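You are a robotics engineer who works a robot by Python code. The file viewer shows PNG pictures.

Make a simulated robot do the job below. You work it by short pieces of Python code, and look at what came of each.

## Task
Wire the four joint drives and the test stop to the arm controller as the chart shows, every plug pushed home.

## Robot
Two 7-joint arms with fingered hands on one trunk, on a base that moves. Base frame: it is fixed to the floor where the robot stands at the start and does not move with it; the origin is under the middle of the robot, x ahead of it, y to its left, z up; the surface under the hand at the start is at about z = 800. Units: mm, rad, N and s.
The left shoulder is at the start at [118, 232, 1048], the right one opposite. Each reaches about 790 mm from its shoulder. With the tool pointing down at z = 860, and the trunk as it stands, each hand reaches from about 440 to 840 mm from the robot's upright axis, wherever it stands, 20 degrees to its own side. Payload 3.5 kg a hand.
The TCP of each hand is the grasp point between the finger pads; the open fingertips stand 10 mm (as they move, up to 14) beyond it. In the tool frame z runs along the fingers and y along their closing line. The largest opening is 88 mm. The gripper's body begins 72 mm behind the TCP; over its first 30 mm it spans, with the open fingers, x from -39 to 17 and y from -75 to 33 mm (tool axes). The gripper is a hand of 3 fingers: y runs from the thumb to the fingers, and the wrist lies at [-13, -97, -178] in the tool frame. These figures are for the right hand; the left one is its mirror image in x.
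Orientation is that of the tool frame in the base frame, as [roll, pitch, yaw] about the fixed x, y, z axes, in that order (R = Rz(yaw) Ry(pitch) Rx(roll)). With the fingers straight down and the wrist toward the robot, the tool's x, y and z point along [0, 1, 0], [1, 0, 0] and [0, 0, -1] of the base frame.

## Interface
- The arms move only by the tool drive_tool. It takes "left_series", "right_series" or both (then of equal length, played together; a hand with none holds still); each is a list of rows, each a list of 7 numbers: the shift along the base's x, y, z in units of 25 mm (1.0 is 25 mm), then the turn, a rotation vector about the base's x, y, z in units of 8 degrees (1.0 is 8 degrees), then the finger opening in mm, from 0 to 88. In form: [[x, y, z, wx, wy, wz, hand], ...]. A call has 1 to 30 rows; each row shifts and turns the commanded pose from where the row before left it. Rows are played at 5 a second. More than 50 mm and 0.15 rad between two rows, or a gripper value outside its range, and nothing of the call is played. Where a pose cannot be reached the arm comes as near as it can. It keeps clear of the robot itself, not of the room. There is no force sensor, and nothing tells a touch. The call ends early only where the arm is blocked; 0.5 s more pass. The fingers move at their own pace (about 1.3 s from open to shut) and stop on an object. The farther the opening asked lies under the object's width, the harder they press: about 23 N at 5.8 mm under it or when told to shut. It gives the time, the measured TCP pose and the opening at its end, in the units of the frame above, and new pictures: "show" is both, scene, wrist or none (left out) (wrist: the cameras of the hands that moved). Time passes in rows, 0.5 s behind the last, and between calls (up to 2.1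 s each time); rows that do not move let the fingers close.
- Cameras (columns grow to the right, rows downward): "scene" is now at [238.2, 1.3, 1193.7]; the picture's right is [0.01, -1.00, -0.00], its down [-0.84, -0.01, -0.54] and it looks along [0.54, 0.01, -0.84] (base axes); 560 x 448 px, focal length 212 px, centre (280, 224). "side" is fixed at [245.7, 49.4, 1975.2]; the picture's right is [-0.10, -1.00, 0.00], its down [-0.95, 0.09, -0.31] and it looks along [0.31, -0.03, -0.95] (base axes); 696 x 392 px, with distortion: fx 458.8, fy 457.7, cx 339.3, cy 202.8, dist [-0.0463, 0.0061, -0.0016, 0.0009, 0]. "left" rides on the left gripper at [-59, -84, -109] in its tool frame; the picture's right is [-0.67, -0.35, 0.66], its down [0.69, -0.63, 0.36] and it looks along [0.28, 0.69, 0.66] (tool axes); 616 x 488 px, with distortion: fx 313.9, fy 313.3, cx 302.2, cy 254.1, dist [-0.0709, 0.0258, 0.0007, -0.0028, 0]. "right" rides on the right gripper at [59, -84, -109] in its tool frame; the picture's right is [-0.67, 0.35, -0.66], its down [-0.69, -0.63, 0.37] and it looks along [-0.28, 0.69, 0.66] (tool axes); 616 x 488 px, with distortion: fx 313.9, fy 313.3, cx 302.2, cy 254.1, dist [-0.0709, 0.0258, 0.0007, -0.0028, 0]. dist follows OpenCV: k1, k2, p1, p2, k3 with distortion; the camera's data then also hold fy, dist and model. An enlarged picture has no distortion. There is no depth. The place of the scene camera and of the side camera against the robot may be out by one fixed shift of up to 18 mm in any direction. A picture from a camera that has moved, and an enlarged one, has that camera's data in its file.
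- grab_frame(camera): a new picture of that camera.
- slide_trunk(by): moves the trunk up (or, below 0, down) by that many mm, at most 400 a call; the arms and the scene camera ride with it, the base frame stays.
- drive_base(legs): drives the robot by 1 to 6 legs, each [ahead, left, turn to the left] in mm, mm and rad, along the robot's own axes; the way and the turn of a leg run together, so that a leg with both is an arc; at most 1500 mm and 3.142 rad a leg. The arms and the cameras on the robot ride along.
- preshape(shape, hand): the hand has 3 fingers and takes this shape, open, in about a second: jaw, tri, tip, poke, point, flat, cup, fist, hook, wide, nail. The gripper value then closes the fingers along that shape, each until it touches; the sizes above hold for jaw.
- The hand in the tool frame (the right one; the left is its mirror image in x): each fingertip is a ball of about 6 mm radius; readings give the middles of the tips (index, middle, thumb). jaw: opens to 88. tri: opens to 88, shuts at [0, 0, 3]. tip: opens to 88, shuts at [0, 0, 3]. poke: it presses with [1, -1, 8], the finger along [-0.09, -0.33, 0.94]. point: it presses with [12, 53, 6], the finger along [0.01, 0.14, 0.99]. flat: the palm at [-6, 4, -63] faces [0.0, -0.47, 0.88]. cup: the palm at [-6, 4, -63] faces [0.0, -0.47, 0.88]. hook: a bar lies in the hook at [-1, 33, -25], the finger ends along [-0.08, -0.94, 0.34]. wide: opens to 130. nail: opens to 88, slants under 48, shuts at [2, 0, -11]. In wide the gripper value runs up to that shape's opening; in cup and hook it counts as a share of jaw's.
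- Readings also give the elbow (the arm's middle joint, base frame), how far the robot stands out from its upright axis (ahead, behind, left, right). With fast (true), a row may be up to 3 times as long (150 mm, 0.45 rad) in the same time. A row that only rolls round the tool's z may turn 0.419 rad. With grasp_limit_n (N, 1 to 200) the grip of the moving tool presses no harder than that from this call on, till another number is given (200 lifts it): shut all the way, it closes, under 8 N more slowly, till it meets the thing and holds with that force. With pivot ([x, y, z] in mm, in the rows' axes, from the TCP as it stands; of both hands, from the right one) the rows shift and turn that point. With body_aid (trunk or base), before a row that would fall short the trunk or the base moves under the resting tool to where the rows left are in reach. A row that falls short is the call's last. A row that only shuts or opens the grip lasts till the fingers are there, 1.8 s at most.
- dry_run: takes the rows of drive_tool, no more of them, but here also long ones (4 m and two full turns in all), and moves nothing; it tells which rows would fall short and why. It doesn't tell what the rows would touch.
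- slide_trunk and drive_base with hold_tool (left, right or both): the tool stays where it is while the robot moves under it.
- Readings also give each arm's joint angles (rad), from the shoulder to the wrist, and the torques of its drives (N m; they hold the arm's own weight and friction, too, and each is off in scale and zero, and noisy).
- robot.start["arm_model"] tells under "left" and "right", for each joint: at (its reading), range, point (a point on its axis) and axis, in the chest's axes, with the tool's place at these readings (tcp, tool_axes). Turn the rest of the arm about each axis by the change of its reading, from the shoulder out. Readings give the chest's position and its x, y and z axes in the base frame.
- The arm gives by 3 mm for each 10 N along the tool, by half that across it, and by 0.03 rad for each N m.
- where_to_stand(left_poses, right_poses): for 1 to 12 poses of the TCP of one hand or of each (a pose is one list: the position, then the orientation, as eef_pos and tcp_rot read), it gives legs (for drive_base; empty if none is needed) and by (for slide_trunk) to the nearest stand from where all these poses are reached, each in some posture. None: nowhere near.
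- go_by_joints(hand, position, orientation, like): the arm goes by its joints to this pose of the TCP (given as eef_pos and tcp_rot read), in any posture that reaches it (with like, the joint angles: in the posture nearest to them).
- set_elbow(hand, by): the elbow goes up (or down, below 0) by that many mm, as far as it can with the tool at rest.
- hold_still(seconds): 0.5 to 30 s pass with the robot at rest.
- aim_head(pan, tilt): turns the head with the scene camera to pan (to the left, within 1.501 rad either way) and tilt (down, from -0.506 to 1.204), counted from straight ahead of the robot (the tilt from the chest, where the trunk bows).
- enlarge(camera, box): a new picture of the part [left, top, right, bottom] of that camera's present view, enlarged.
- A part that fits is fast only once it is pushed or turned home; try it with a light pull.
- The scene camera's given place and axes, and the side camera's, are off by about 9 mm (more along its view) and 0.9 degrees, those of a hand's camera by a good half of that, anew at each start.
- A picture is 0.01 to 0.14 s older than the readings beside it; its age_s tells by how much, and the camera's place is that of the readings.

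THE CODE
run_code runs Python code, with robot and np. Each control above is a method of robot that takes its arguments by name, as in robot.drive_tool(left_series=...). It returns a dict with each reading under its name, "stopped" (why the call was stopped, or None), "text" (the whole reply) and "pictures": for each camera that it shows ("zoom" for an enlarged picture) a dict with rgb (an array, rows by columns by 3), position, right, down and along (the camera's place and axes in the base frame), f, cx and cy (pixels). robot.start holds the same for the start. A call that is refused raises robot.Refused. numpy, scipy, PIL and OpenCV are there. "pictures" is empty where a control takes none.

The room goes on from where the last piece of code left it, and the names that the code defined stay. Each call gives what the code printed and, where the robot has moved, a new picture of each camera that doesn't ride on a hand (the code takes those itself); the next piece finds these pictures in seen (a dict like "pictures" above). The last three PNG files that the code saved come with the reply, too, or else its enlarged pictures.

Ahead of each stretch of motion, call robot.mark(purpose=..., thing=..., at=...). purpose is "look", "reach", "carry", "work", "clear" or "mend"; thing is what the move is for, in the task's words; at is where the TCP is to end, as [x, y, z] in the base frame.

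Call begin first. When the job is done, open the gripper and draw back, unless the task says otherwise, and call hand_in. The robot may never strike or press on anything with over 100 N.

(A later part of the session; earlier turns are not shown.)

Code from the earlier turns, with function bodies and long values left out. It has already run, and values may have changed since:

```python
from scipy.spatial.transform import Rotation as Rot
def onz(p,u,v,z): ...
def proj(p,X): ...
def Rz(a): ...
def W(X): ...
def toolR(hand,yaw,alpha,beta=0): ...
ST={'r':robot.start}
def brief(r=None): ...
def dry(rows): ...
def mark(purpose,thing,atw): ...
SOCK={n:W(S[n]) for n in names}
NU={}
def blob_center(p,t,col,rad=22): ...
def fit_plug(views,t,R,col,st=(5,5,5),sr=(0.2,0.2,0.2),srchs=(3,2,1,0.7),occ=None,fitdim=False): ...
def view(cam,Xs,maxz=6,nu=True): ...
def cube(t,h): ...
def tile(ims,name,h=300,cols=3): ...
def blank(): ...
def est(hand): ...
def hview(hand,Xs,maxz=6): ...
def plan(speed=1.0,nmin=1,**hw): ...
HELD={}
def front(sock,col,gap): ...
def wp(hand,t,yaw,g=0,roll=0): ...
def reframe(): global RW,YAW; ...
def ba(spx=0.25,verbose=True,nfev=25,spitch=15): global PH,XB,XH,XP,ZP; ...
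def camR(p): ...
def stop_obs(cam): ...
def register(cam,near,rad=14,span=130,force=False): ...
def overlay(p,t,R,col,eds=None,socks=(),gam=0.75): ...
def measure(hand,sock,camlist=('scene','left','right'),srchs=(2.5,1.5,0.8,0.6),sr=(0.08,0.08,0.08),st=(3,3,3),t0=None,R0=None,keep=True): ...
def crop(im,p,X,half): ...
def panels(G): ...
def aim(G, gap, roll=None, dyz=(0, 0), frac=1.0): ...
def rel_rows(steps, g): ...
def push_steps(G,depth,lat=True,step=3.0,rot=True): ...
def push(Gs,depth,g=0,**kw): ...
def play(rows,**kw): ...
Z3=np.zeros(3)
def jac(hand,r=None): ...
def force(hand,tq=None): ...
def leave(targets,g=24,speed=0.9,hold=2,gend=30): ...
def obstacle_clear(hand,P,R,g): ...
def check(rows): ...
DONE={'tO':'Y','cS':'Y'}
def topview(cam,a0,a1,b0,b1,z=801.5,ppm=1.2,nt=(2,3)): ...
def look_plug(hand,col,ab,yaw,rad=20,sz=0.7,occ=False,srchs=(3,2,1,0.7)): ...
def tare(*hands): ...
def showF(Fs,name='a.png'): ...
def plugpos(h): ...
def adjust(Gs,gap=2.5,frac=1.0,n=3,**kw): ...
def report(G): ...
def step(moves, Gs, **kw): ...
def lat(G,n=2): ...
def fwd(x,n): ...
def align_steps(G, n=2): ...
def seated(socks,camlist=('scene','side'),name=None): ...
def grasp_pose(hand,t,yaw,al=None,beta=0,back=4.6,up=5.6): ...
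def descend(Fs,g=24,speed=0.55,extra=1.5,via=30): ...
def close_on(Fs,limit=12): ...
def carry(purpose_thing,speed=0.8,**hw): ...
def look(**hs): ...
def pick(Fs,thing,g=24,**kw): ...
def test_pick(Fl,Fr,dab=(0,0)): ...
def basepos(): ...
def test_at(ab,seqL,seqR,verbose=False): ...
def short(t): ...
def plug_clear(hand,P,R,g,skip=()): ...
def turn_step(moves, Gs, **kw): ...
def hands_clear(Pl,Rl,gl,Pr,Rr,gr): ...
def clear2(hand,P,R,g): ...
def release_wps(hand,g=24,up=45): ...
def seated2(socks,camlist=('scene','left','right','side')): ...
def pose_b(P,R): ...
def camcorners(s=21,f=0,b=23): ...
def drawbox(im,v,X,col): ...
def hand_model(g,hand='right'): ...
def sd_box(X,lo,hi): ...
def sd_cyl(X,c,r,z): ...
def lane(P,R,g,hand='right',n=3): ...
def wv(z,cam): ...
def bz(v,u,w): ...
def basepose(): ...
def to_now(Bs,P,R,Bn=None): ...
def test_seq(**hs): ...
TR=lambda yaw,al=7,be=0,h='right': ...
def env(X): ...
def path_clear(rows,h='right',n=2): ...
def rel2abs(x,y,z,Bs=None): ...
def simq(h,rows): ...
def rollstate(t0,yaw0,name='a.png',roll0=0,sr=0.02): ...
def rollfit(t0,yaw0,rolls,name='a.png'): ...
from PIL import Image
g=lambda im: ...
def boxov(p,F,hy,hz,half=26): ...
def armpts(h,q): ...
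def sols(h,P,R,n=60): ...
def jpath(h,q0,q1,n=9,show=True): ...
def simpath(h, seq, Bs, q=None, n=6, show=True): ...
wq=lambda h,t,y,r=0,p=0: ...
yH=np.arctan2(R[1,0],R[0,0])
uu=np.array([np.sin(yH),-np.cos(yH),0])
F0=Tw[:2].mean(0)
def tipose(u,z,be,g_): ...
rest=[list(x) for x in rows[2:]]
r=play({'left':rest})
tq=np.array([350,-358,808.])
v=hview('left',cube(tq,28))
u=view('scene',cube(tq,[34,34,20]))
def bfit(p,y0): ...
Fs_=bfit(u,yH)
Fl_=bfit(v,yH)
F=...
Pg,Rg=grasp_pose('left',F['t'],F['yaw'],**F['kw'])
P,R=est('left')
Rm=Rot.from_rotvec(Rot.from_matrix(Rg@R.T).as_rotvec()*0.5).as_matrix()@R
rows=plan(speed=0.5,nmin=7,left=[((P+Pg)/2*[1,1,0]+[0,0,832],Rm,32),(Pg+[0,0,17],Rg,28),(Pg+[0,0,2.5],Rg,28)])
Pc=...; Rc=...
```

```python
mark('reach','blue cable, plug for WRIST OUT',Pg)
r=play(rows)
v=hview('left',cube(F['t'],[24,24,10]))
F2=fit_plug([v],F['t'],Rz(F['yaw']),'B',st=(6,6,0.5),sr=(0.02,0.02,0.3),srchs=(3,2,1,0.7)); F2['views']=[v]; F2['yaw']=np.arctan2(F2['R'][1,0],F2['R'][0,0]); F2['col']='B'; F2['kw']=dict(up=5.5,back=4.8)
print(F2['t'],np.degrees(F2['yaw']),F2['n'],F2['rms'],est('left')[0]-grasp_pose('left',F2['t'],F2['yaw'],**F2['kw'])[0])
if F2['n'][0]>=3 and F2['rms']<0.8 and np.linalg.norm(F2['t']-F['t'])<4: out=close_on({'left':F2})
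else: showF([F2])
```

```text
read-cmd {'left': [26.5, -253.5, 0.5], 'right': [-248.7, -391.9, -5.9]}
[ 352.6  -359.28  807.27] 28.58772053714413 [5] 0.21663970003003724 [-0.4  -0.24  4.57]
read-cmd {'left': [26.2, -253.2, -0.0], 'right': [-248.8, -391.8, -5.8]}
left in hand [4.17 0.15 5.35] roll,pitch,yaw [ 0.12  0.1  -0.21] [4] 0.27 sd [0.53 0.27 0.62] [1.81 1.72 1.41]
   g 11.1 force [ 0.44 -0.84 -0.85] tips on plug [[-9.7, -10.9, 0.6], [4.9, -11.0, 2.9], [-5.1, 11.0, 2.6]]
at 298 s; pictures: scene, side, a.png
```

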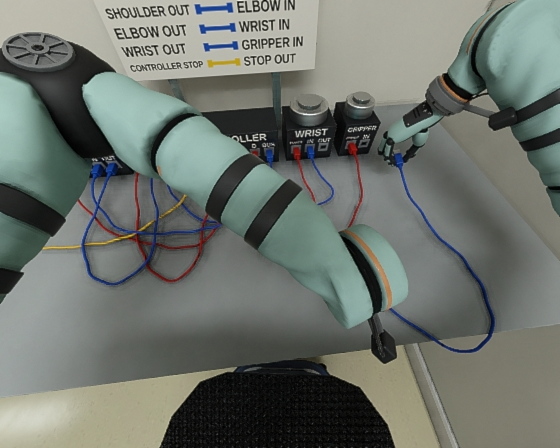

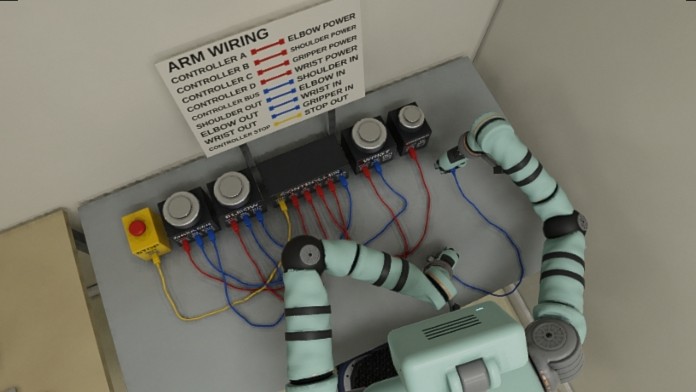

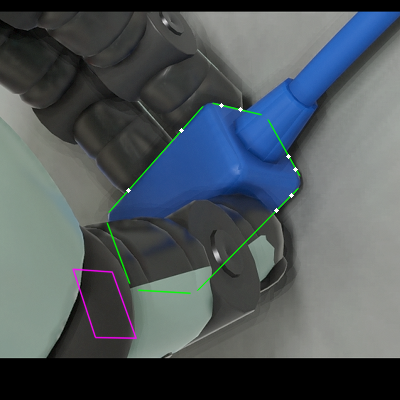

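```python
tl=front('wO','B',6); tr=front('gI','B',6)
for h,s in(('left','wO'),('right','gI')):
    P,R,_=wp(h,SOCK[s]-[14,0,0],0); print(h,Rot.from_matrix(R@toolR(h,0,0).T).as_euler('xyz',degrees=True).round(1),clear2(h,P,R,12),plug_clear(h,P,R,12))
P,R=est('left')
Lw=[(P+[3,0,22],R,0),wp('left',[440,-356,865],18),wp('left',tl+[-40,3,34],4),wp('left',tl+[-10,0,3],0),wp('left',tl,0)]
Rw=[wp('right',[578,-484,860],-6,roll=-8),wp('right',tr+[-12,-2,5],-1),wp('right',tr,0)]
rows=plan(speed=0.8,left=Lw,right=Rw); print(len(rows['left']),dry(rows).split('\n')[0],check(rows))
for h in rows: print(simq(h,rows))
```

```text
left [-0.1 -7.1  0.2] {'cylwI': (np.float64(5.6), [27.0, -10.0, -90.0, 12.0]), 'face': (np.float64(3.1), [12.0, 29.0, -46.0, 9.0])} {'wI': 4.0}
right [ 2.3 -1.9 -2.6] {'face': (np.float64(-2.4), [-12.0, 29.0, -46.0, 9.0])} {'gP': 2.8}
10 every row is in reach {'left': (np.float64(17.7), 9), 'right': (np.float64(14.6), 9), 'hands': 26, 'span': 247}
[ 1.75  0.34 -1.16  0.88  2.   -1.16 -0.34]
[ 1.37  0.63 -0.3   0.83  2.16 -2.14 -0.63]
at 298 s; pictures: scene, side
```

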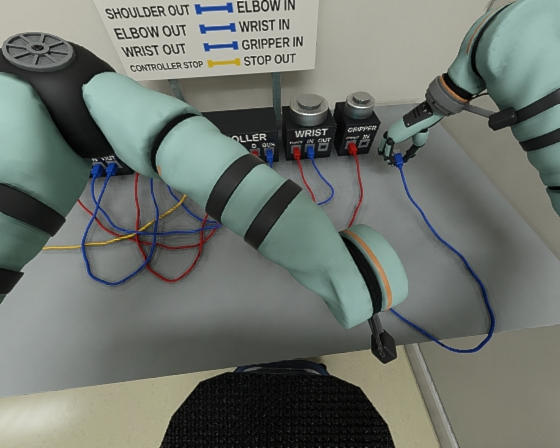

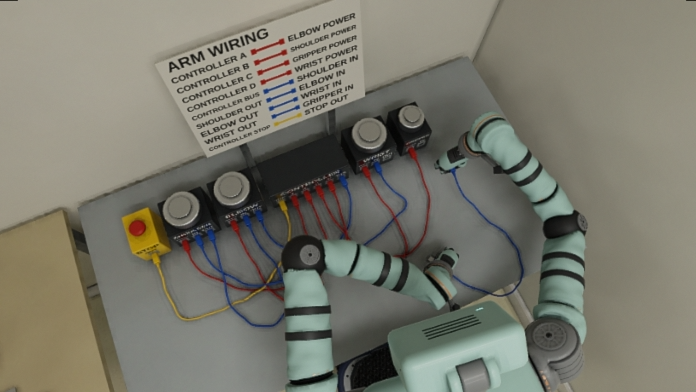

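```python
def wpl(h,t,yaw_,al,be=0):
    R=TR(yaw_,al,be,h); L=26; H=HELD[h]; tip=np.array(t)+Rz(np.radians(yaw_))@[L,0,0]
    return tip-R@(H['t']+H['R'][:,0]*L),R,0
Rw=[wpl('right',[578,-484,860],-6,5,-8),wpl('right',tr+[-12,-2,5],-2,5),wpl('right',tr,-1.2,5)]
carry('blue cable to WRIST OUT and GRIPPER IN',speed=0.7,left=Lw,right=Rw)
GL,GR=look(left='wO',right='gI')
```

```text
11 every row is in reach {'left': (np.float64(17.7), 10), 'right': (np.float64(18.8), 10), 'hands': 24, 'span': 247}
read-cmd {'left': [26.1, -250.7, -1.5], 'right': [-250.0, -392.1, -7.1]}
left q [ 1.76  0.36 -1.21  0.93  2.02 -1.12 -0.33]
right q [ 1.32  0.66 -0.29  0.96  2.13 -2.11 -0.62]
left wO tip-socket [-5.9   0.51 -2.52] +- [0.2  0.33 0.34] rpy [ 0.65  0.82 -0.29] +- [1.3  0.7  0.59] n [5, 4, 3] rms 0.24
   in hand [4.42 0.22 6.1 ] [ 1.03  0.61 -0.49] tool [ 623.99 -363.58  838.34] vs read [-0.12 -1.78  0.05] [('scene', ['wP', 'wI', 'wO', 'gP']), ('left', ['wI', 'wO']), ('right', ['wP', 'gI'])]
   F [0. 0. 0.] g 10.2 tips on plug [[-10.4, -9.9, 1.7], [4.5, -10.9, 3.8], [-5.5, 11.1, 3.1]]
right gI tip-socket [-6.58 -4.97 -0.9 ] +- [0.16 0.34 0.28] rpy [-1.59 -5.14 -2.11] +- [1.66 0.47 0.54] n [5, 4, 4] rms 0.26
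   in hand [-4.12 -0.36  5.36] [-1.45 -7.16 -0.71] tool [ 623.99 -471.46  836.68] vs read [ 0.97 -2.01 -0.73] [('scene', ['wP', 'wI', 'wO', 'gP']), ('left', ['wI', 'wO']), ('right', ['wP', 'gI'])]
   F [0. 0. 0.] g 8.4 tips on plug [[-9.0, 9.8, 2.0], [6.3, 10.1, 2.8], [-3.6, -10.8, 2.0]]
at 301 s; pictures: scene, side, a.png
```

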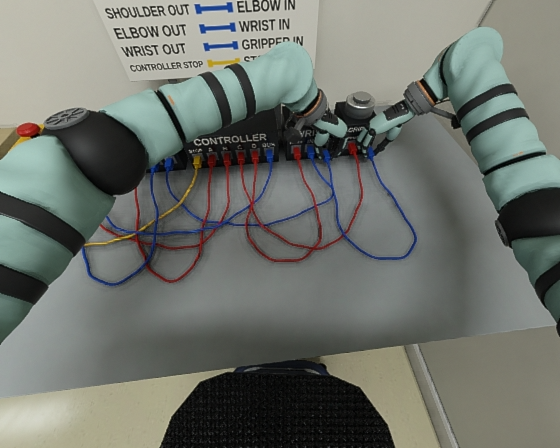

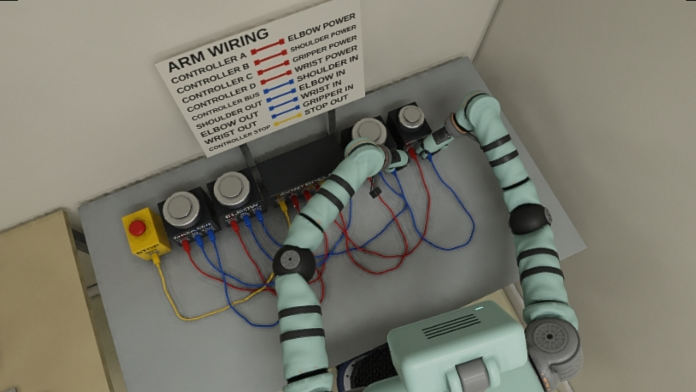

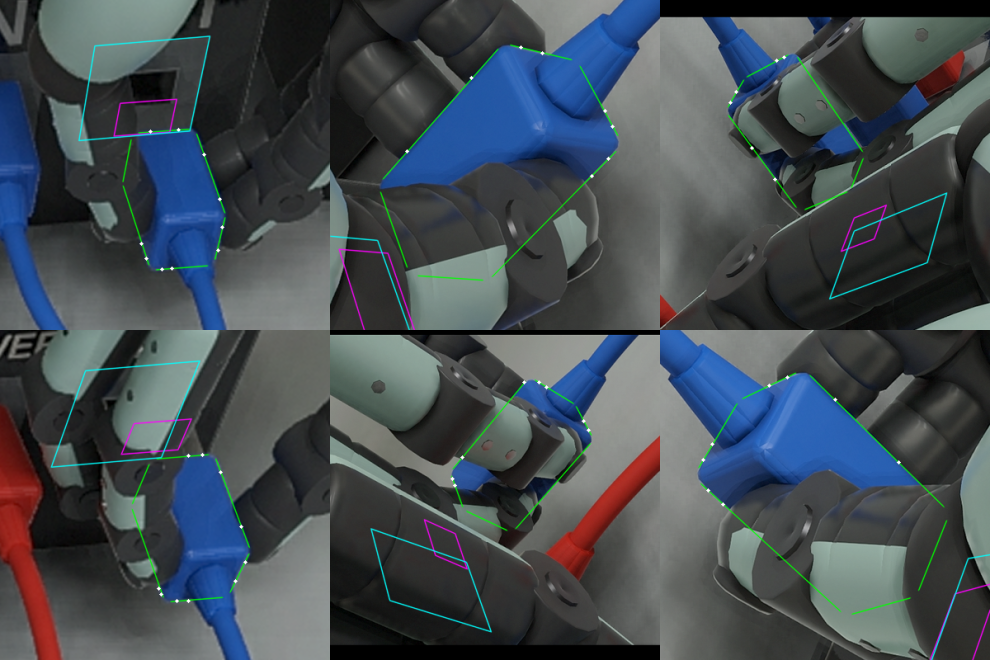

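```python
GL,GR=adjust([GL,GR],gap=2.5,frac={'left':0.5,'right':0.7})
```

```text
read-cmd {'left': [26.1, -252.2, -1.1], 'right': [-246.6, -392.5, -6.5]}
left wO tip-socket [-2.52 -1.15 -0.4 ] +- [0.2  0.36 0.37] rpy [ 0.28  0.28 -0.2 ] +- [1.32 0.78 0.63] n [5, 4, 3] rms 0.21
   in hand [4.47 0.26 6.14] [ 1.13  0.57 -0.54] tool [ 627.28 -365.2   840.19] vs read [-0.23 -1.33 -0.74] [('scene', ['wP', 'wI', 'wO', 'gP', 'gI']), ('left', ['wI', 'wO']), ('right', ['gI'])]
   asked [ 3.36 -0.56  2.29] tool miss [-0.08 -1.07 -0.44] F [-0.22  0.65  0.85] g 10.2 tips on plug [[-10.5, -9.9, 1.8], [4.5, -10.8, 3.9], [-5.6, 11.2, 3.1]]
right gI tip-socket [-0.88 -0.67  1.52] +- [0.15 0.31 0.25] rpy [-0.6  -1.94 -1.31] +- [1.45 0.45 0.52] n [5, 5, 4] rms 0.27
   in hand [-3.93 -1.16  4.74] [-1.29 -7.53 -1.37] tool [ 630.11 -466.88  840.23] vs read [-0.62 -1.21 -0.59] [('scene', ['wP', 'wI', 'wO', 'gP', 'gI']), ('left', ['wI', 'wO']), ('right', ['gI'])]
   asked [4.28 4.12 2.82] tool miss [1.83 0.46 0.73] F [-0.92  1.15 -1.67] g 8.4 tips on plug [[-8.9, 9.8, 2.5], [6.1, 9.8, 2.1], [-3.3, -11.2, 1.4]]
at 302 s; pictures: scene, side, a.png
```

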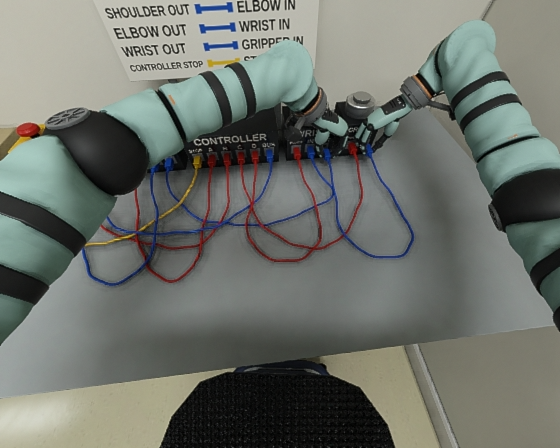

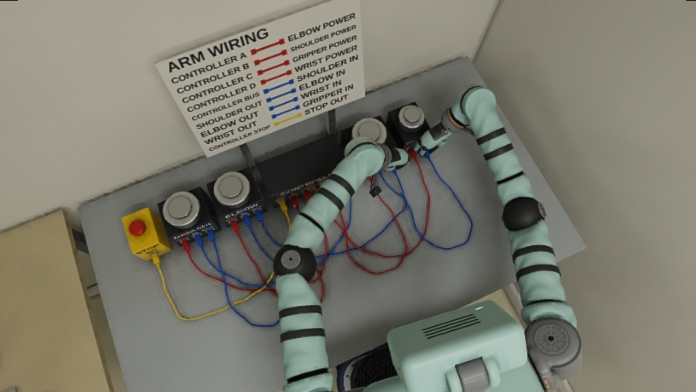

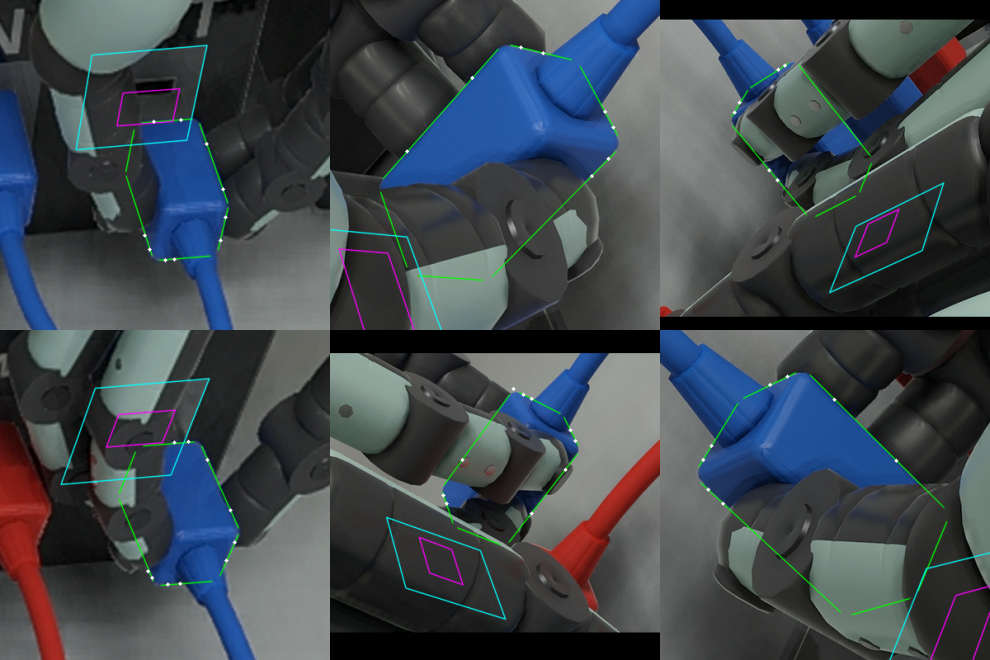

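```python
GL,GR=step({'left':[[0.3,1.0,0.2],[0.3,0.9,0.1]],'right':[[-0.2,0.4,-0.9],[-0.1,0.3,-0.9]]},[GL,GR])
```

```text
read-cmd {'left': [24.8, -252.8, -1.8], 'right': [-248.1, -392.7, -6.7]}
left wO tip-socket [-3.51  0.17 -0.03] +- [0.21 0.36 0.37] rpy [ 0.25  0.35 -0.32] +- [1.31 0.79 0.64] n [5, 4, 3] rms 0.24
   in hand [4.45 0.24 6.12] [ 1.05  0.61 -0.58] tool [ 626.31 -363.85  840.58] vs read [-0.43 -1.32  0.04] [('scene', ['wP', 'wI', 'wO', 'gP', 'gI']), ('left', ['wI', 'wO']), ('right', ['gI'])]
   F [0.09 0.16 0.35] g 10.2 tips on plug [[-10.5, -9.9, 1.7], [4.5, -10.8, 3.8], [-5.6, 11.1, 3.1]]
right gI tip-socket [-1.6   0.5  -0.39] +- [0.16 0.3  0.26] rpy [-0.82 -1.27  0.38] +- [1.64 0.47 0.52] n [5, 3, 4] rms 0.3
   in hand [-4.11 -0.88  5.02] [-1.62 -6.8   0.47] tool [ 629.17 -466.75  838.9 ] vs read [ 0.25 -1.6   0.1 ] [('scene', ['wP', 'wI', 'wO', 'gP', 'gI']), ('left', ['wI', 'wO']), ('right', ['gI'])]
   F [-1.36  2.55 -2.79] g 8.5 tips on plug [[-8.8, 9.8, 2.7], [5.6, 10.3, 2.8], [-3.5, -12.0, 2.0]]
at 303 s; pictures: scene, side, a.png
```

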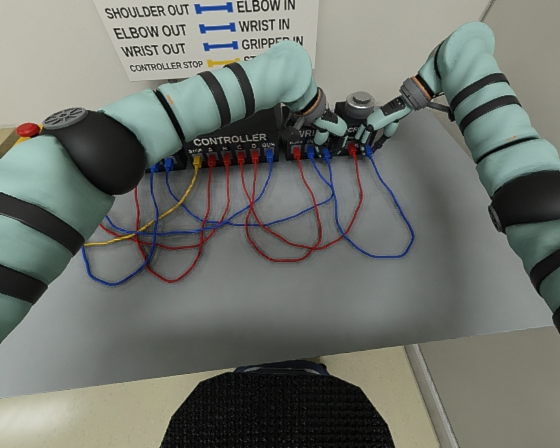

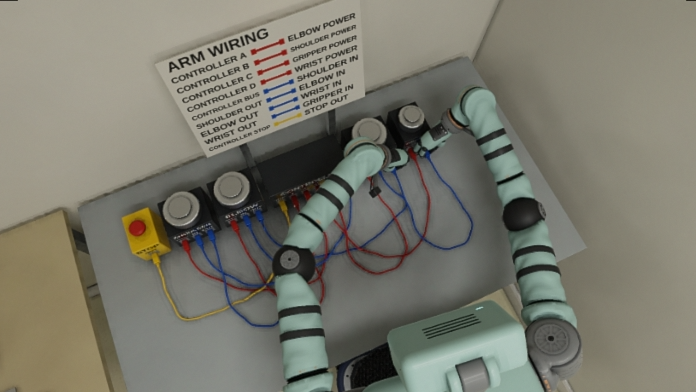

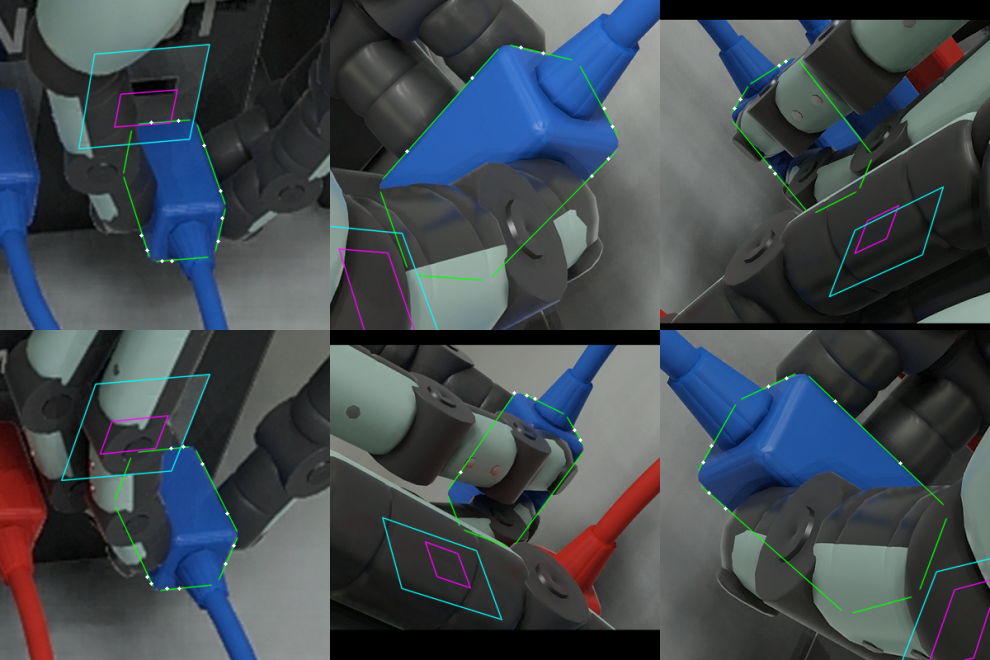

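```python
mark('work','blue plugs into WRIST OUT and GRIPPER IN',est('left')[0]+[15.5,0,0])
tare('left','right')
GL,GR=step({'left':[[2.2,0,0]]*3,'right':[[1.9,-0.15,0.15]]*3},[GL,GR])
```

```text
read-cmd {'left': [24.3, -252.4, -0.6], 'right': [-250.0, -392.3, -6.1]}
left wO tip-socket [2.1  0.49 0.22] +- [0.1  0.26 0.27] rpy [0.99 1.32 0.03] +- [1.21 0.62 0.51] n [5, 4, 4] rms 0.32
   in hand [3.95 0.21 6.09] [ 1.86  1.61 -0.21] tool [ 632.43 -363.71  841.31] vs read [-0.39 -1.59 -0.44] [('scene', ['wP', 'wI', 'wO', 'gP', 'gI']), ('left', ['wI', 'wO']), ('right', ['wP', 'gP', 'gI'])]
   F [1.44 0.85 0.85] g 10.2 tips on plug [[-10.0, -9.9, 1.7], [4.9, -10.8, 4.1], [-5.0, 11.2, 2.9]]
right gI tip-socket [1.72 0.33 0.12] +- [0.12 0.29 0.26] rpy [-0.58 -1.76  0.14] +- [1.65 0.45 0.52] n [5, 3, 4] rms 0.23
   in hand [-3.74 -0.97  4.99] [-1.42 -7.4   0.04] tool [ 632.88 -466.73  839.18] vs read [ 0.15 -1.53 -0.7 ] [('scene', ['wP', 'wI', 'wO', 'gP', 'gI']), ('left', ['wI', 'wO']), ('right', ['wP', 'gP', 'gI'])]
   F [ 4.55  0.11 -0.7 ] g 8.5 tips on plug [[-8.5, 9.8, 2.7], [5.8, 9.6, 1.7], [-4.0, -10.5, 2.4]]
at 304 s; pictures: scene, side, a.png
```

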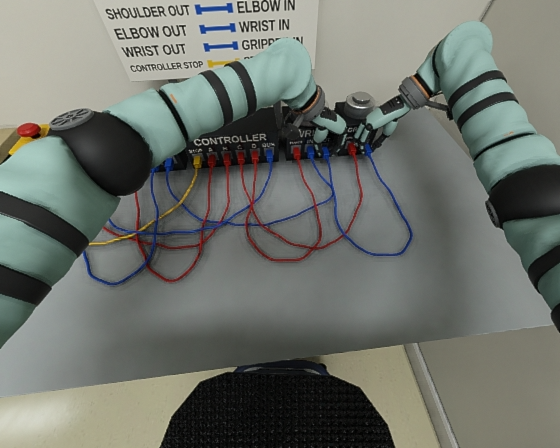

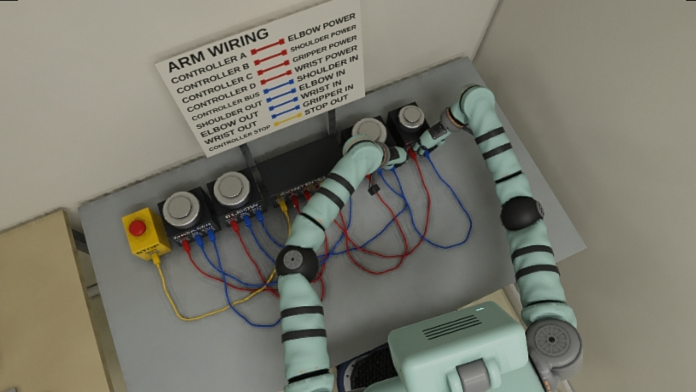

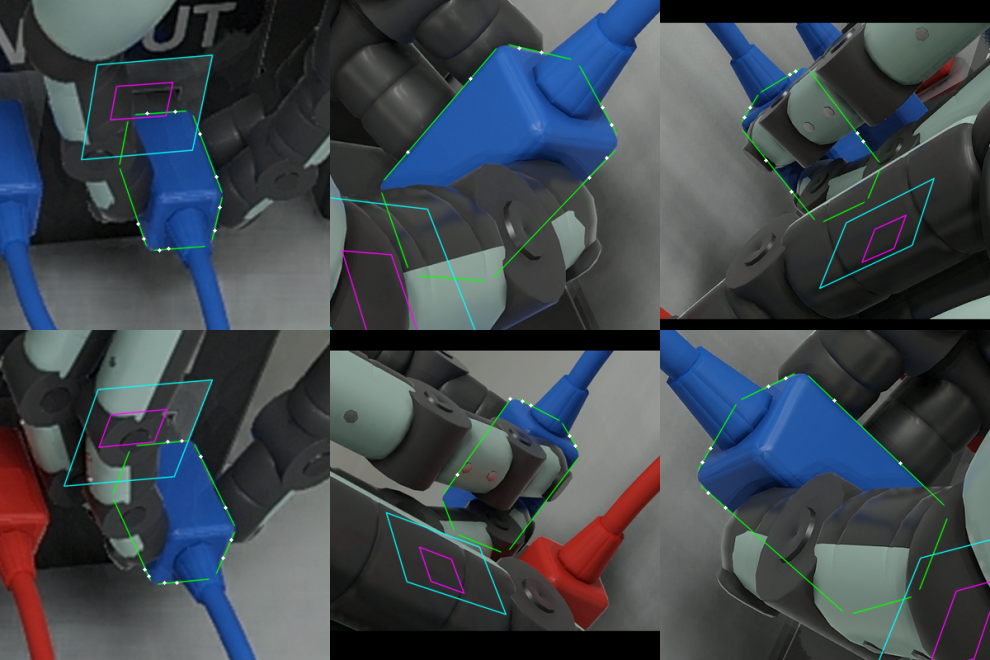

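```python
dl=np.array([15.5,1.5,-1.0]); dr=np.array([14.0,-1.8,-0.6])
print(dry({'left':rel_rows([(dl/6,Z3)]*6,0),'right':rel_rows([(dr/6,Z3)]*6,0)}).split('\n')[0])
GL,GR=step({'left':[dl/6]*6,'right':[dr/6]*6},[GL,GR],grasp_limit_n=200)
brief()
```

```text
every row is in reach
read-cmd {'left': [22.3, -254.1, 0.8], 'right': [-250.7, -392.6, -5.7]}
left wO tip-socket [11.69  0.21  0.02] +- [0.11 0.29 0.26] rpy [ 2.5   0.22 -2.65] +- [1.21 0.59 0.57] n [5, 4, 3] rms 0.51
   in hand [-0.16 -0.26  5.83] [ 3.4   0.6  -3.04] tool [ 646.14 -363.21  840.91] vs read [-0.27 -0.83 -1.22] [('scene', ['wP', 'wI', 'wO', 'gP', 'gI']), ('left', ['wI', 'wO', 'gI']), ('right', ['wI', 'gI'])]
   F [ 4.42  0.06 -2.16] g 7.2 tips on plug [[-9.7, -9.4, 1.8], [9.6, -10.7, 4.6], [-2.4, 10.8, 3.0]]
right gI tip-socket [11.97 -0.25  0.14] +- [0.11 0.32 0.27] rpy [-0.76 -0.51 -0.45] +- [1.36 0.46 0.53] n [5, 5, 4] rms 0.27
   in hand [-1.4  -0.25  4.43] [-1.65 -6.14 -0.94] tool [ 645.47 -467.78  839.25] vs read [-0.56 -0.4  -0.48] [('scene', ['wP', 'wI', 'wO', 'gP', 'gI']), ('left', ['wI', 'wO', 'gI']), ('right', ['wI', 'gI'])]
   F [19.49 -4.12 -3.68] g 7.5 tips on plug [[-4.6, 9.1, 1.2], [6.6, 10.5, 1.2], [-3.3, -10.2, 2.3]]
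left [ 645.74 -363.19  842.4 ] g 7.2 q [ 1.77  0.28 -1.15  0.7   2.08 -1.18 -0.47] elb [ 438.27  -51.65 1021.4 ]
right [ 646.52 -467.16  840.4 ] g 7.5 q [ 1.56  0.55 -0.32  0.45  2.08 -2.15 -0.84] elb [ 369.04 -520.55  998.1 ]
base [   2.75 -175.28] -7.65 t 305.5 stopped None
at 305 s; pictures: scene, side, a.png
```

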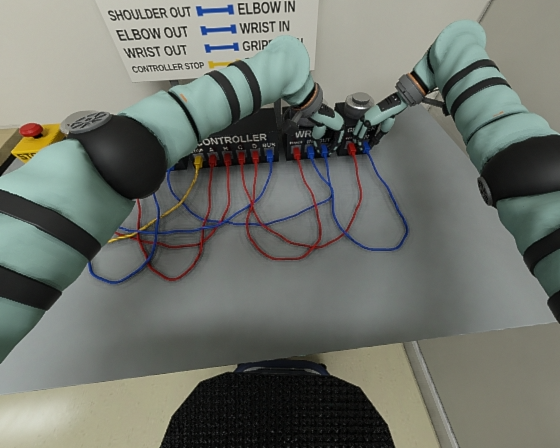

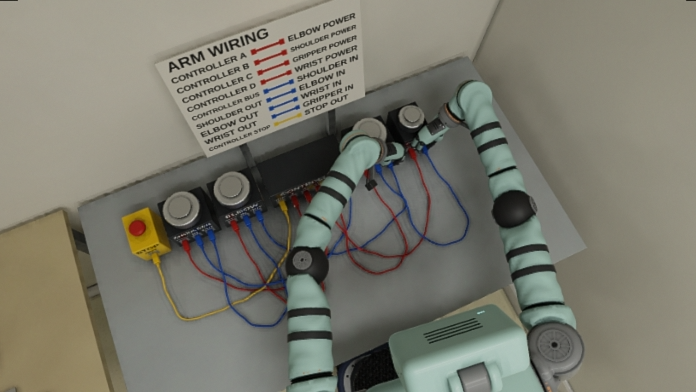

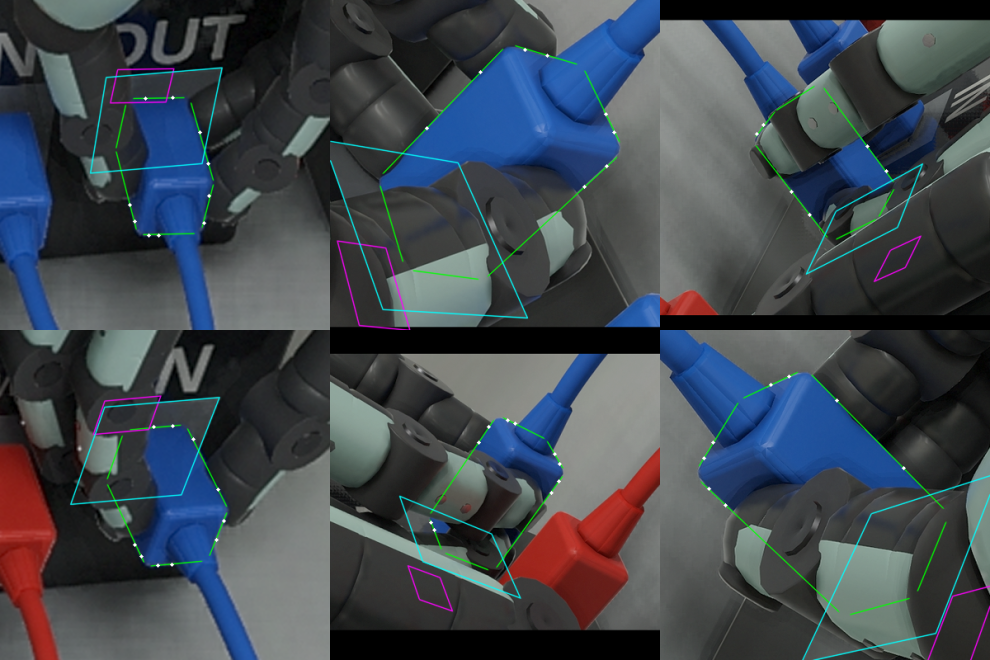

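```python
GL,GR=step({'left':[[0.8,-0.8,0]]*3,'right':[[-2.4,0.4,0.4]]*3},[GL,GR])
```

```text
read-cmd {'left': [21.5, -253.3, -0.0], 'right': [-247.3, -392.2, -6.1]}
left wO tip-socket [13.3   4.56 -1.81] +- [0.37 0.45 0.47] rpy [2.78 0.37 0.88] +- [1.89 0.52 0.62] n [1, 4, 4] rms 0.75
   in hand [-1.34 -0.73  5.94] [3.5  0.52 0.61] tool [ 648.91 -360.95  839.38] vs read [ 0.99  3.07 -1.93] [('scene', ['wP', 'wI', 'wO', 'gP', 'gI']), ('left', ['wI', 'wO', 'gI']), ('right', ['gI'])]
   F [13.9 -2.5 -0.5] g 7.8 tips on plug [[-8.0, -10.2, 2.7], [8.3, -9.3, 4.2], [-1.5, 11.9, 2.7]]
right gI tip-socket [11.61 -0.18 -0.03] +- [0.17 0.42 0.37] rpy [-1.07 -0.55 -1.15] +- [1.99 0.74 0.69] n [5, 3, 4] rms 0.64
   in hand [-4.17 -0.53  4.66] [-1.82 -6.09 -1.15] tool [ 642.34 -467.08  839.21] vs read [ 0.13 -1.31 -1.26] [('scene', ['wP', 'wI', 'wO', 'gP', 'gI']), ('left', ['wI', 'wO', 'gI']), ('right', ['gI'])]
   F [-9.16  1.14  1.47] g 6.5 tips on plug [[-7.4, 9.4, 1.5], [6.3, 10.1, 2.1], [-2.8, -10.1, 2.3]]
at 307 s; pictures: scene, side, a.png
```

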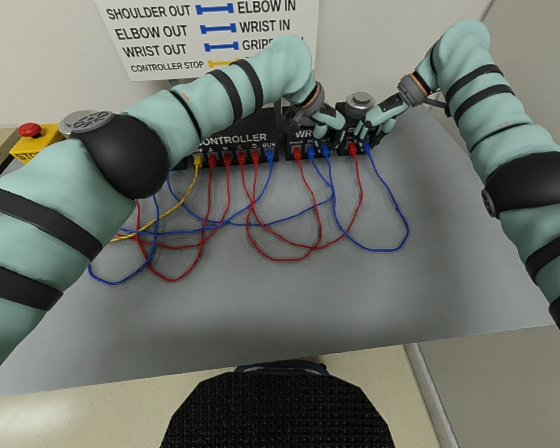

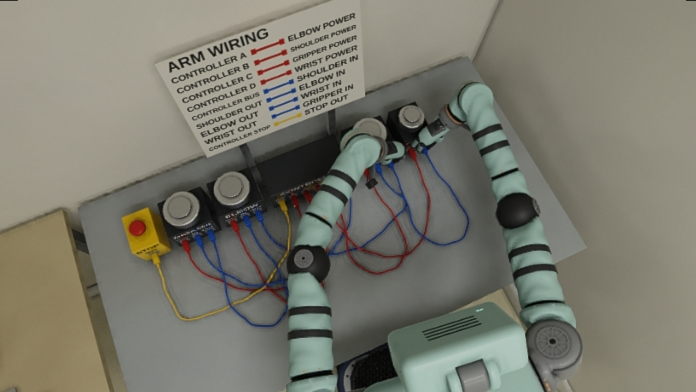

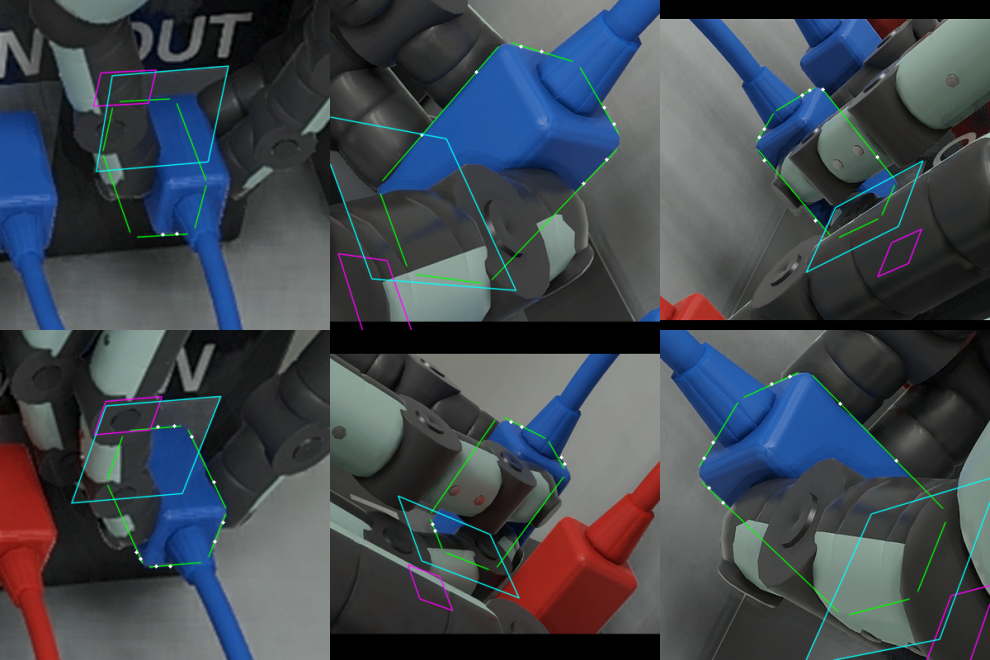

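```python
for c in('scene','left','right'):
    k=(c,ST['r']['clock'])
    if k in NU: del NU[k]
o=seated2(['wO','gI'],('scene','left','right')) if False else None
P,R=est('left'); HELD['left']['t']=R.T@(SOCK['wO']-[14.2,0,0]-P+[0.3,1.0,0.8]); HELD['left']['R']=R.T
GL=measure('left','wO',srchs=(1.5,0.8,0.6)); GL['read']=est('left')[0]; report(GL); tile(panels(GL),'a.png',h=420)
```

```text
left wO tip-socket [13.32  4.59 -1.81] +- [0.37 0.45 0.47] rpy [2.5  0.33 0.92] +- [1.87 0.5  0.61] n [1, 4, 4] rms 0.74
   in hand [-1.36 -0.76  5.91] [3.22 0.47 0.64] tool [ 648.95 -360.96  839.33] vs read [ 1.03  3.05 -1.98] [('scene', ['wP', 'wI', 'wO', 'gP', 'gI']), ('left', ['wI', 'wO', 'gI']), ('right', ['gI'])]
   F [13.9 -2.5 -0.5] g 7.8 tips on plug [[-8.0, -10.2, 2.6], [8.4, -9.3, 4.1], [-1.5, 11.8, 2.8]]
at 307 s; pictures: a.png
```

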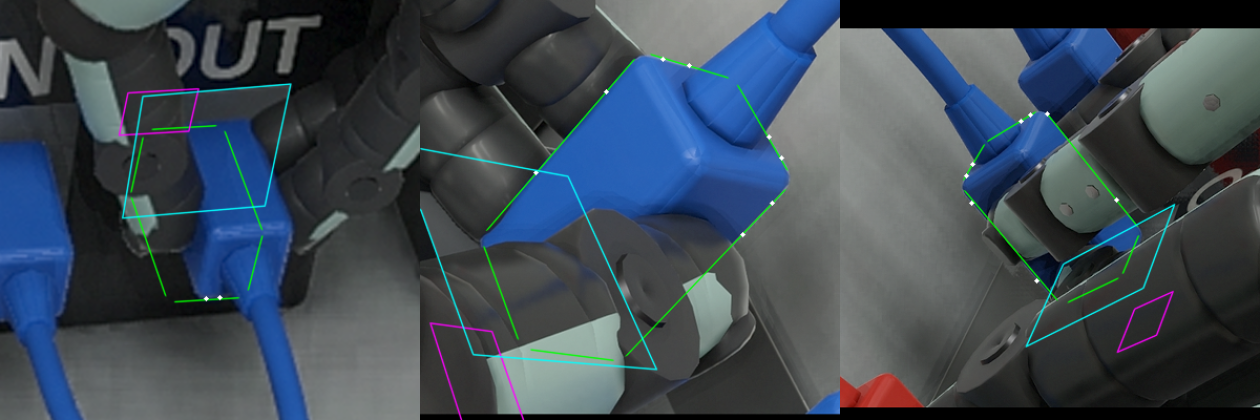

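```python
DONE.update(wO='B',gI='B')
for c in('scene','left','right'):
    k=(c,ST['r']['clock'])
    if k in NU: del NU[k]
o=seated2(['wO','wI'],('scene','right'))
o2=seated2(['wO','wI'],('scene',))
```

```text
wO gap -0.37 +- 0.09 edge gap -0.71 tip yz [ 1.15 -0.2 ] rpy [3.6 1.2 2.2] [4, 4] 0.65
wI gap 0.22 +- 0.12 edge gap -0.04 tip yz [-0.05 -0.7 ] rpy [ 2.7  1.3 -1.3] [5, 4] 0.81
wO gap 0.37 +- 1.03 edge gap 0.15 tip yz [0.45 0.6 ] rpy [ 0.8 -1.   1.2] [5] 0.16
wI gap 0.98 +- 1.06 edge gap 0.67 tip yz [-0.06  0.53] rpy [ 1.7 -1.6 -1.5] [6] 0.31
at 307 s; pictures: 3431_zoom.png, 3432_zoom.png, 3433_zoom.png
```

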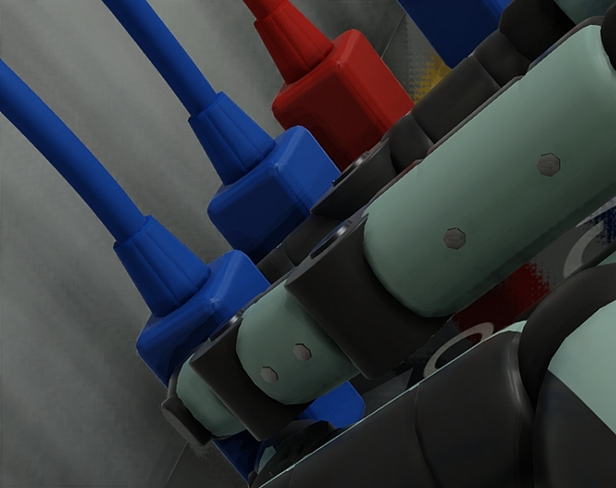

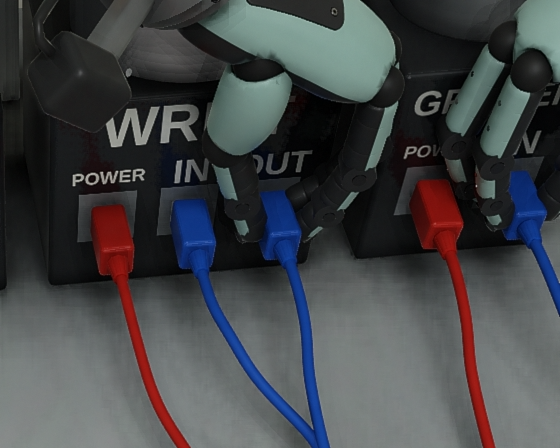

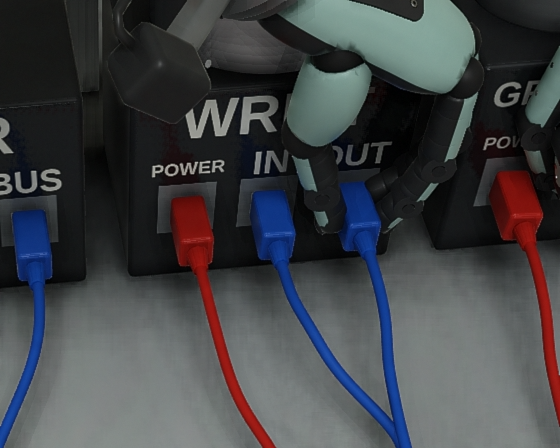

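```python
r=play({'left':rel_rows([(np.array([-2.7,0.25,0.4]),Z3)]*3,0),'right':rel_rows([(np.array([1.9,-0.3,-0.3]),Z3)]*3,0)})
print(force('left'),force('right'),r['left_gripper_width'],r['right_gripper_width'],np.array(r['left_fingertips']))
o=seated2(['wO','wI'],('scene','right')); o=seated2(['gI','gP'],('scene','left'))
u=view('scene',cube((SOCK['wO']+SOCK['gP'])/2-[15,0,0],[30,100,20])); Image.fromarray(g(u['rgb'])).resize((1120,896),Image.LANCZOS).save('a.png')
```

```text
read-cmd {'left': [28.0, -252.0, -1.4], 'right': [-250.7, -392.2, -5.9]}
[-4.71  1.56 -1.14] [14.3  -5.24 -3.24] 7.8 6.6 [[ -7.    9.8   2.2]
 [  8.5   9.5   3.3]
 [ -1.4 -11.1   2.4]]
wO gap 0.48 +- 0.11 edge gap 0.1 tip yz [0.17 0.04] rpy [ 1.9 -0.  -3.8] [4, 3] 0.31
wI gap 0.5 +- 0.09 edge gap 0.29 tip yz [-0.    0.06] rpy [ 2.  -0.9 -1.2] [5, 5] 0.4
gI gap -1.04 +- 0.14 edge gap -1.33 tip yz [-1.14 -0.57] rpy [-1.9 -2.3 -0.6] [5, 5] 0.7
gP gap -0.48 +- 0.2 edge gap -0.98 tip yz [-0.5  -0.69] rpy [ 1.2 -3.2 -1.9] [6, 2] 0.64
at 308 s; pictures: scene, side, a.png
```

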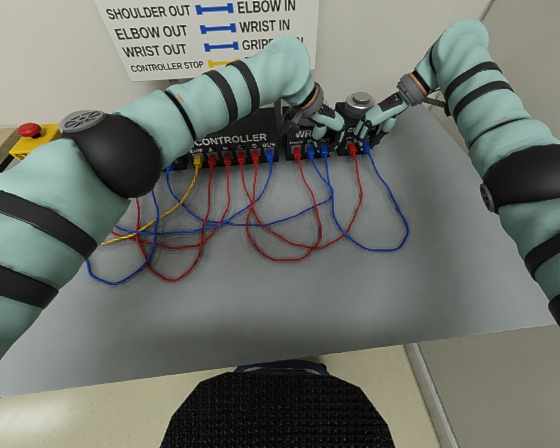

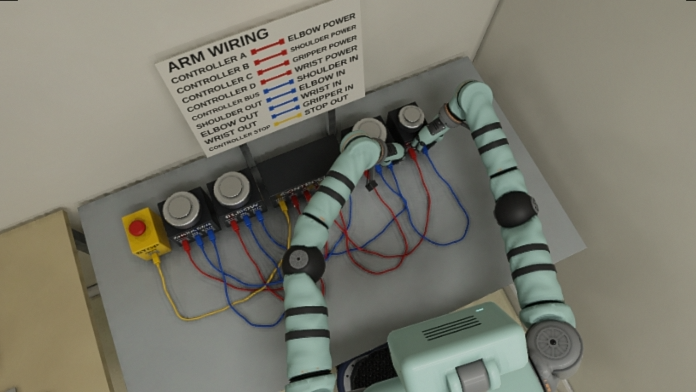

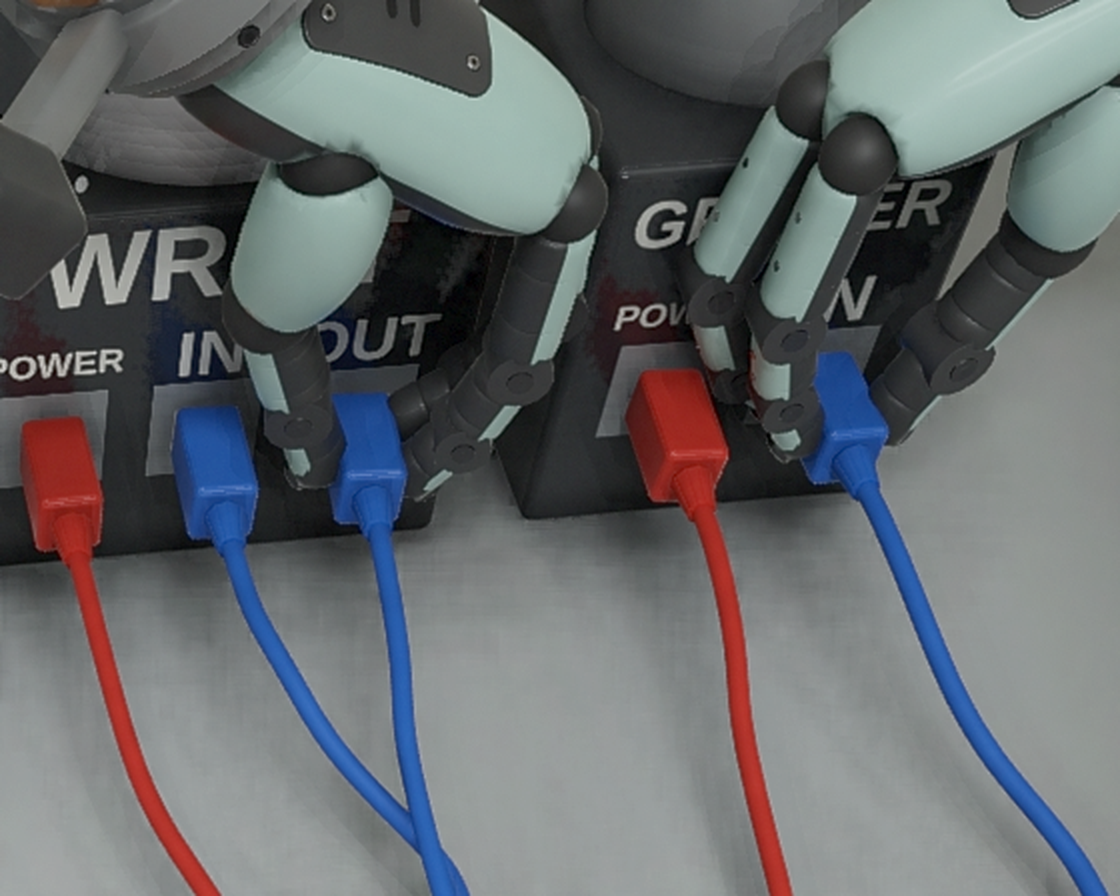

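```python
r=play({'left':rel_rows([(np.array([2.2,-0.45,-0.3]),Z3)]*3,0),'right':rel_rows([(np.array([-0.9,0.3,0.15]),Z3)]*3,0)})
print(force('left'),force('right'))
o=seated2(['wO','wI'],('scene','right')); o=seated2(['gI','gP'],('scene','left'))
PL,RL_=est('left'); PR,RR_=est('right')
rows=leave({'left':[(np.array([560,-320,935.]),TR(5,7,0,'left'),40),(np.array([480,-230,965.]),TR(12,7,0,'left'),50)],'right':[(np.array([565,-478,935.]),TR(0,7,0,'right'),40),(np.array([490,-485,965.]),TR(0,7,0,'right'),50)]},g={'left':17,'right':17},hold=1)
print(len(rows['left']),dry(rows).split('\n')[0],check(rows))
for h in rows:
    print(simq(h,rows),[round(x[6],1) for x in rows[h]])
    P,R=est(h)
    for rr in rows[h][:6]:
        P=P+W(rr[:3])*25; R=Rot.from_rotvec(W(rr[3:6])*np.radians(8)).as_matrix()@R; print('   ',P.round(1),clear2(h,P,R,rr[6]),plug_clear(h,P,R,rr[6]))
blank()
```

```text
read-cmd {'left': [23.8, -254.5, -0.7], 'right': [-249.1, -393.2, -4.8]}
[ 6.99 -1.79 -2.72] [ 0.52 -1.38  1.1 ]
wO gap 2.39 +- 0.08 edge gap 1.95 tip yz [1.54 1.66] rpy [ 1.5 -1.1  3.4] [5, 5] 0.51
wI gap 2.03 +- 0.16 edge gap 1.73 tip yz [0.26 1.32] rpy [ 1.5 -1.6 -1.4] [5, 1] 0.32
gI gap 1.14 +- 0.13 edge gap 1.02 tip yz [0.33 1.01] rpy [-1.5 -0.5 -0.7] [5, 4] 0.4
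gP gap 1.59 +- 0.12 edge gap 1.09 tip yz [0.25 0.89] rpy [ 1.9 -2.4 -2.7] [6, 4] 0.41
9 every row is in reach {'left': (np.float64(-3.2), 0), 'right': (np.float64(-4.2), 0), 'hands': 22, 'span': 255}
[ 1.93  1.04 -1.24  2.03  1.91 -1.17  0.56] [17.0, 17.0, 17.4, 27.3, 37.1, 42.3, 45.7, 48.7, 50.0]
    [ 648.7 -365.7  840.9] {'cylwI': (np.float64(1.5), [27.0, -10.0, -90.0, 12.0]), 'face': (np.float64(-3.2), [9.0, 14.0, 3.0, 6.0])} {'wI': 3.5, 'wO': 0.8}
    [ 645.8 -365.7  854.3] {'cylwI': (np.float64(13.5), [27.0, -10.0, -90.0, 12.0]), 'face': (np.float64(-0.3), [9.0, 14.0, 3.0, 6.0])} {'wI': 11.1, 'wO': 6.4}
    [ 628.6 -363.6  885.8] {'face': (np.float64(16.8), [9.0, 15.0, 3.0, 6.0])} {}
    [ 599.2 -345.3  907.8] {'face': (np.float64(48.0), [9.0, 20.0, 3.0, 6.0])} {}
    [ 569.1 -325.8  928.6] {'face': (np.float64(82.6), [9.0, 25.0, 3.0, 6.0])} {}
    [ 541.3 -299.   942. ] {'face': (np.float64(112.3), [9.0, 27.0, 3.0, 6.0])} {}
[ 1.18  1.08 -0.24  1.66  2.61 -2.16 -0.17] [17.0, 17.0, 17.0, 23.4, 32.9, 41.0, 44.9, 48.4, 50.0]
    [ 643.4 -466.7  841.4] {'face': (np.float64(-2.4), [-12.0, 30.0, -46.0, 9.0])} {'gP': 0.3, 'gI': 0.9}
    [ 641.5 -466.7  851.4] {'face': (np.float64(0.4), [-12.0, 30.0, -37.0, 9.0])} {'gP': 7.1, 'gI': 4.2}
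    [ 630.1 -466.8  876.9] {'face': (np.float64(14.4), [-10.0, 25.0, -13.0, 7.0])} {}
    [ 608.7 -469.8  899.8] {'face': (np.float64(37.7), [-9.0, 18.0, 3.0, 6.0])} {}
    [ 583.7 -474.5  920. ] {'face': (np.float64(67.5), [-9.0, 22.0, 3.0, 6.0])} {}
    [ 557.4 -478.6  937.8] {'face': (np.float64(98.7), [-9.0, 26.0, 3.0, 6.0])} {}
at 309 s; pictures: scene, side, z.png
```

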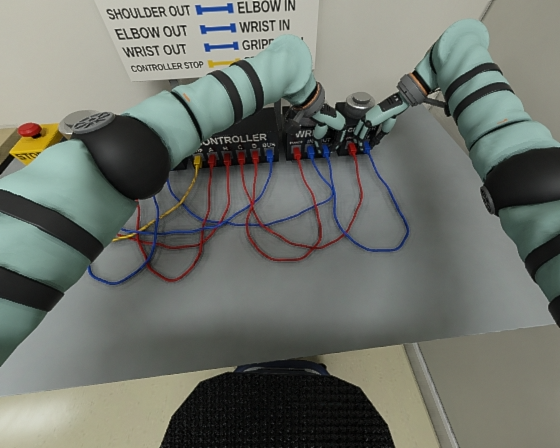

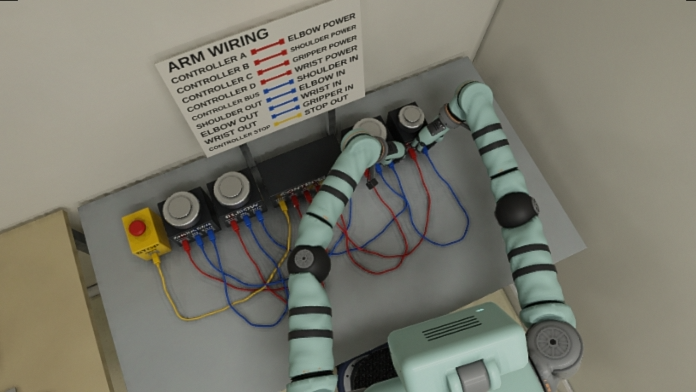

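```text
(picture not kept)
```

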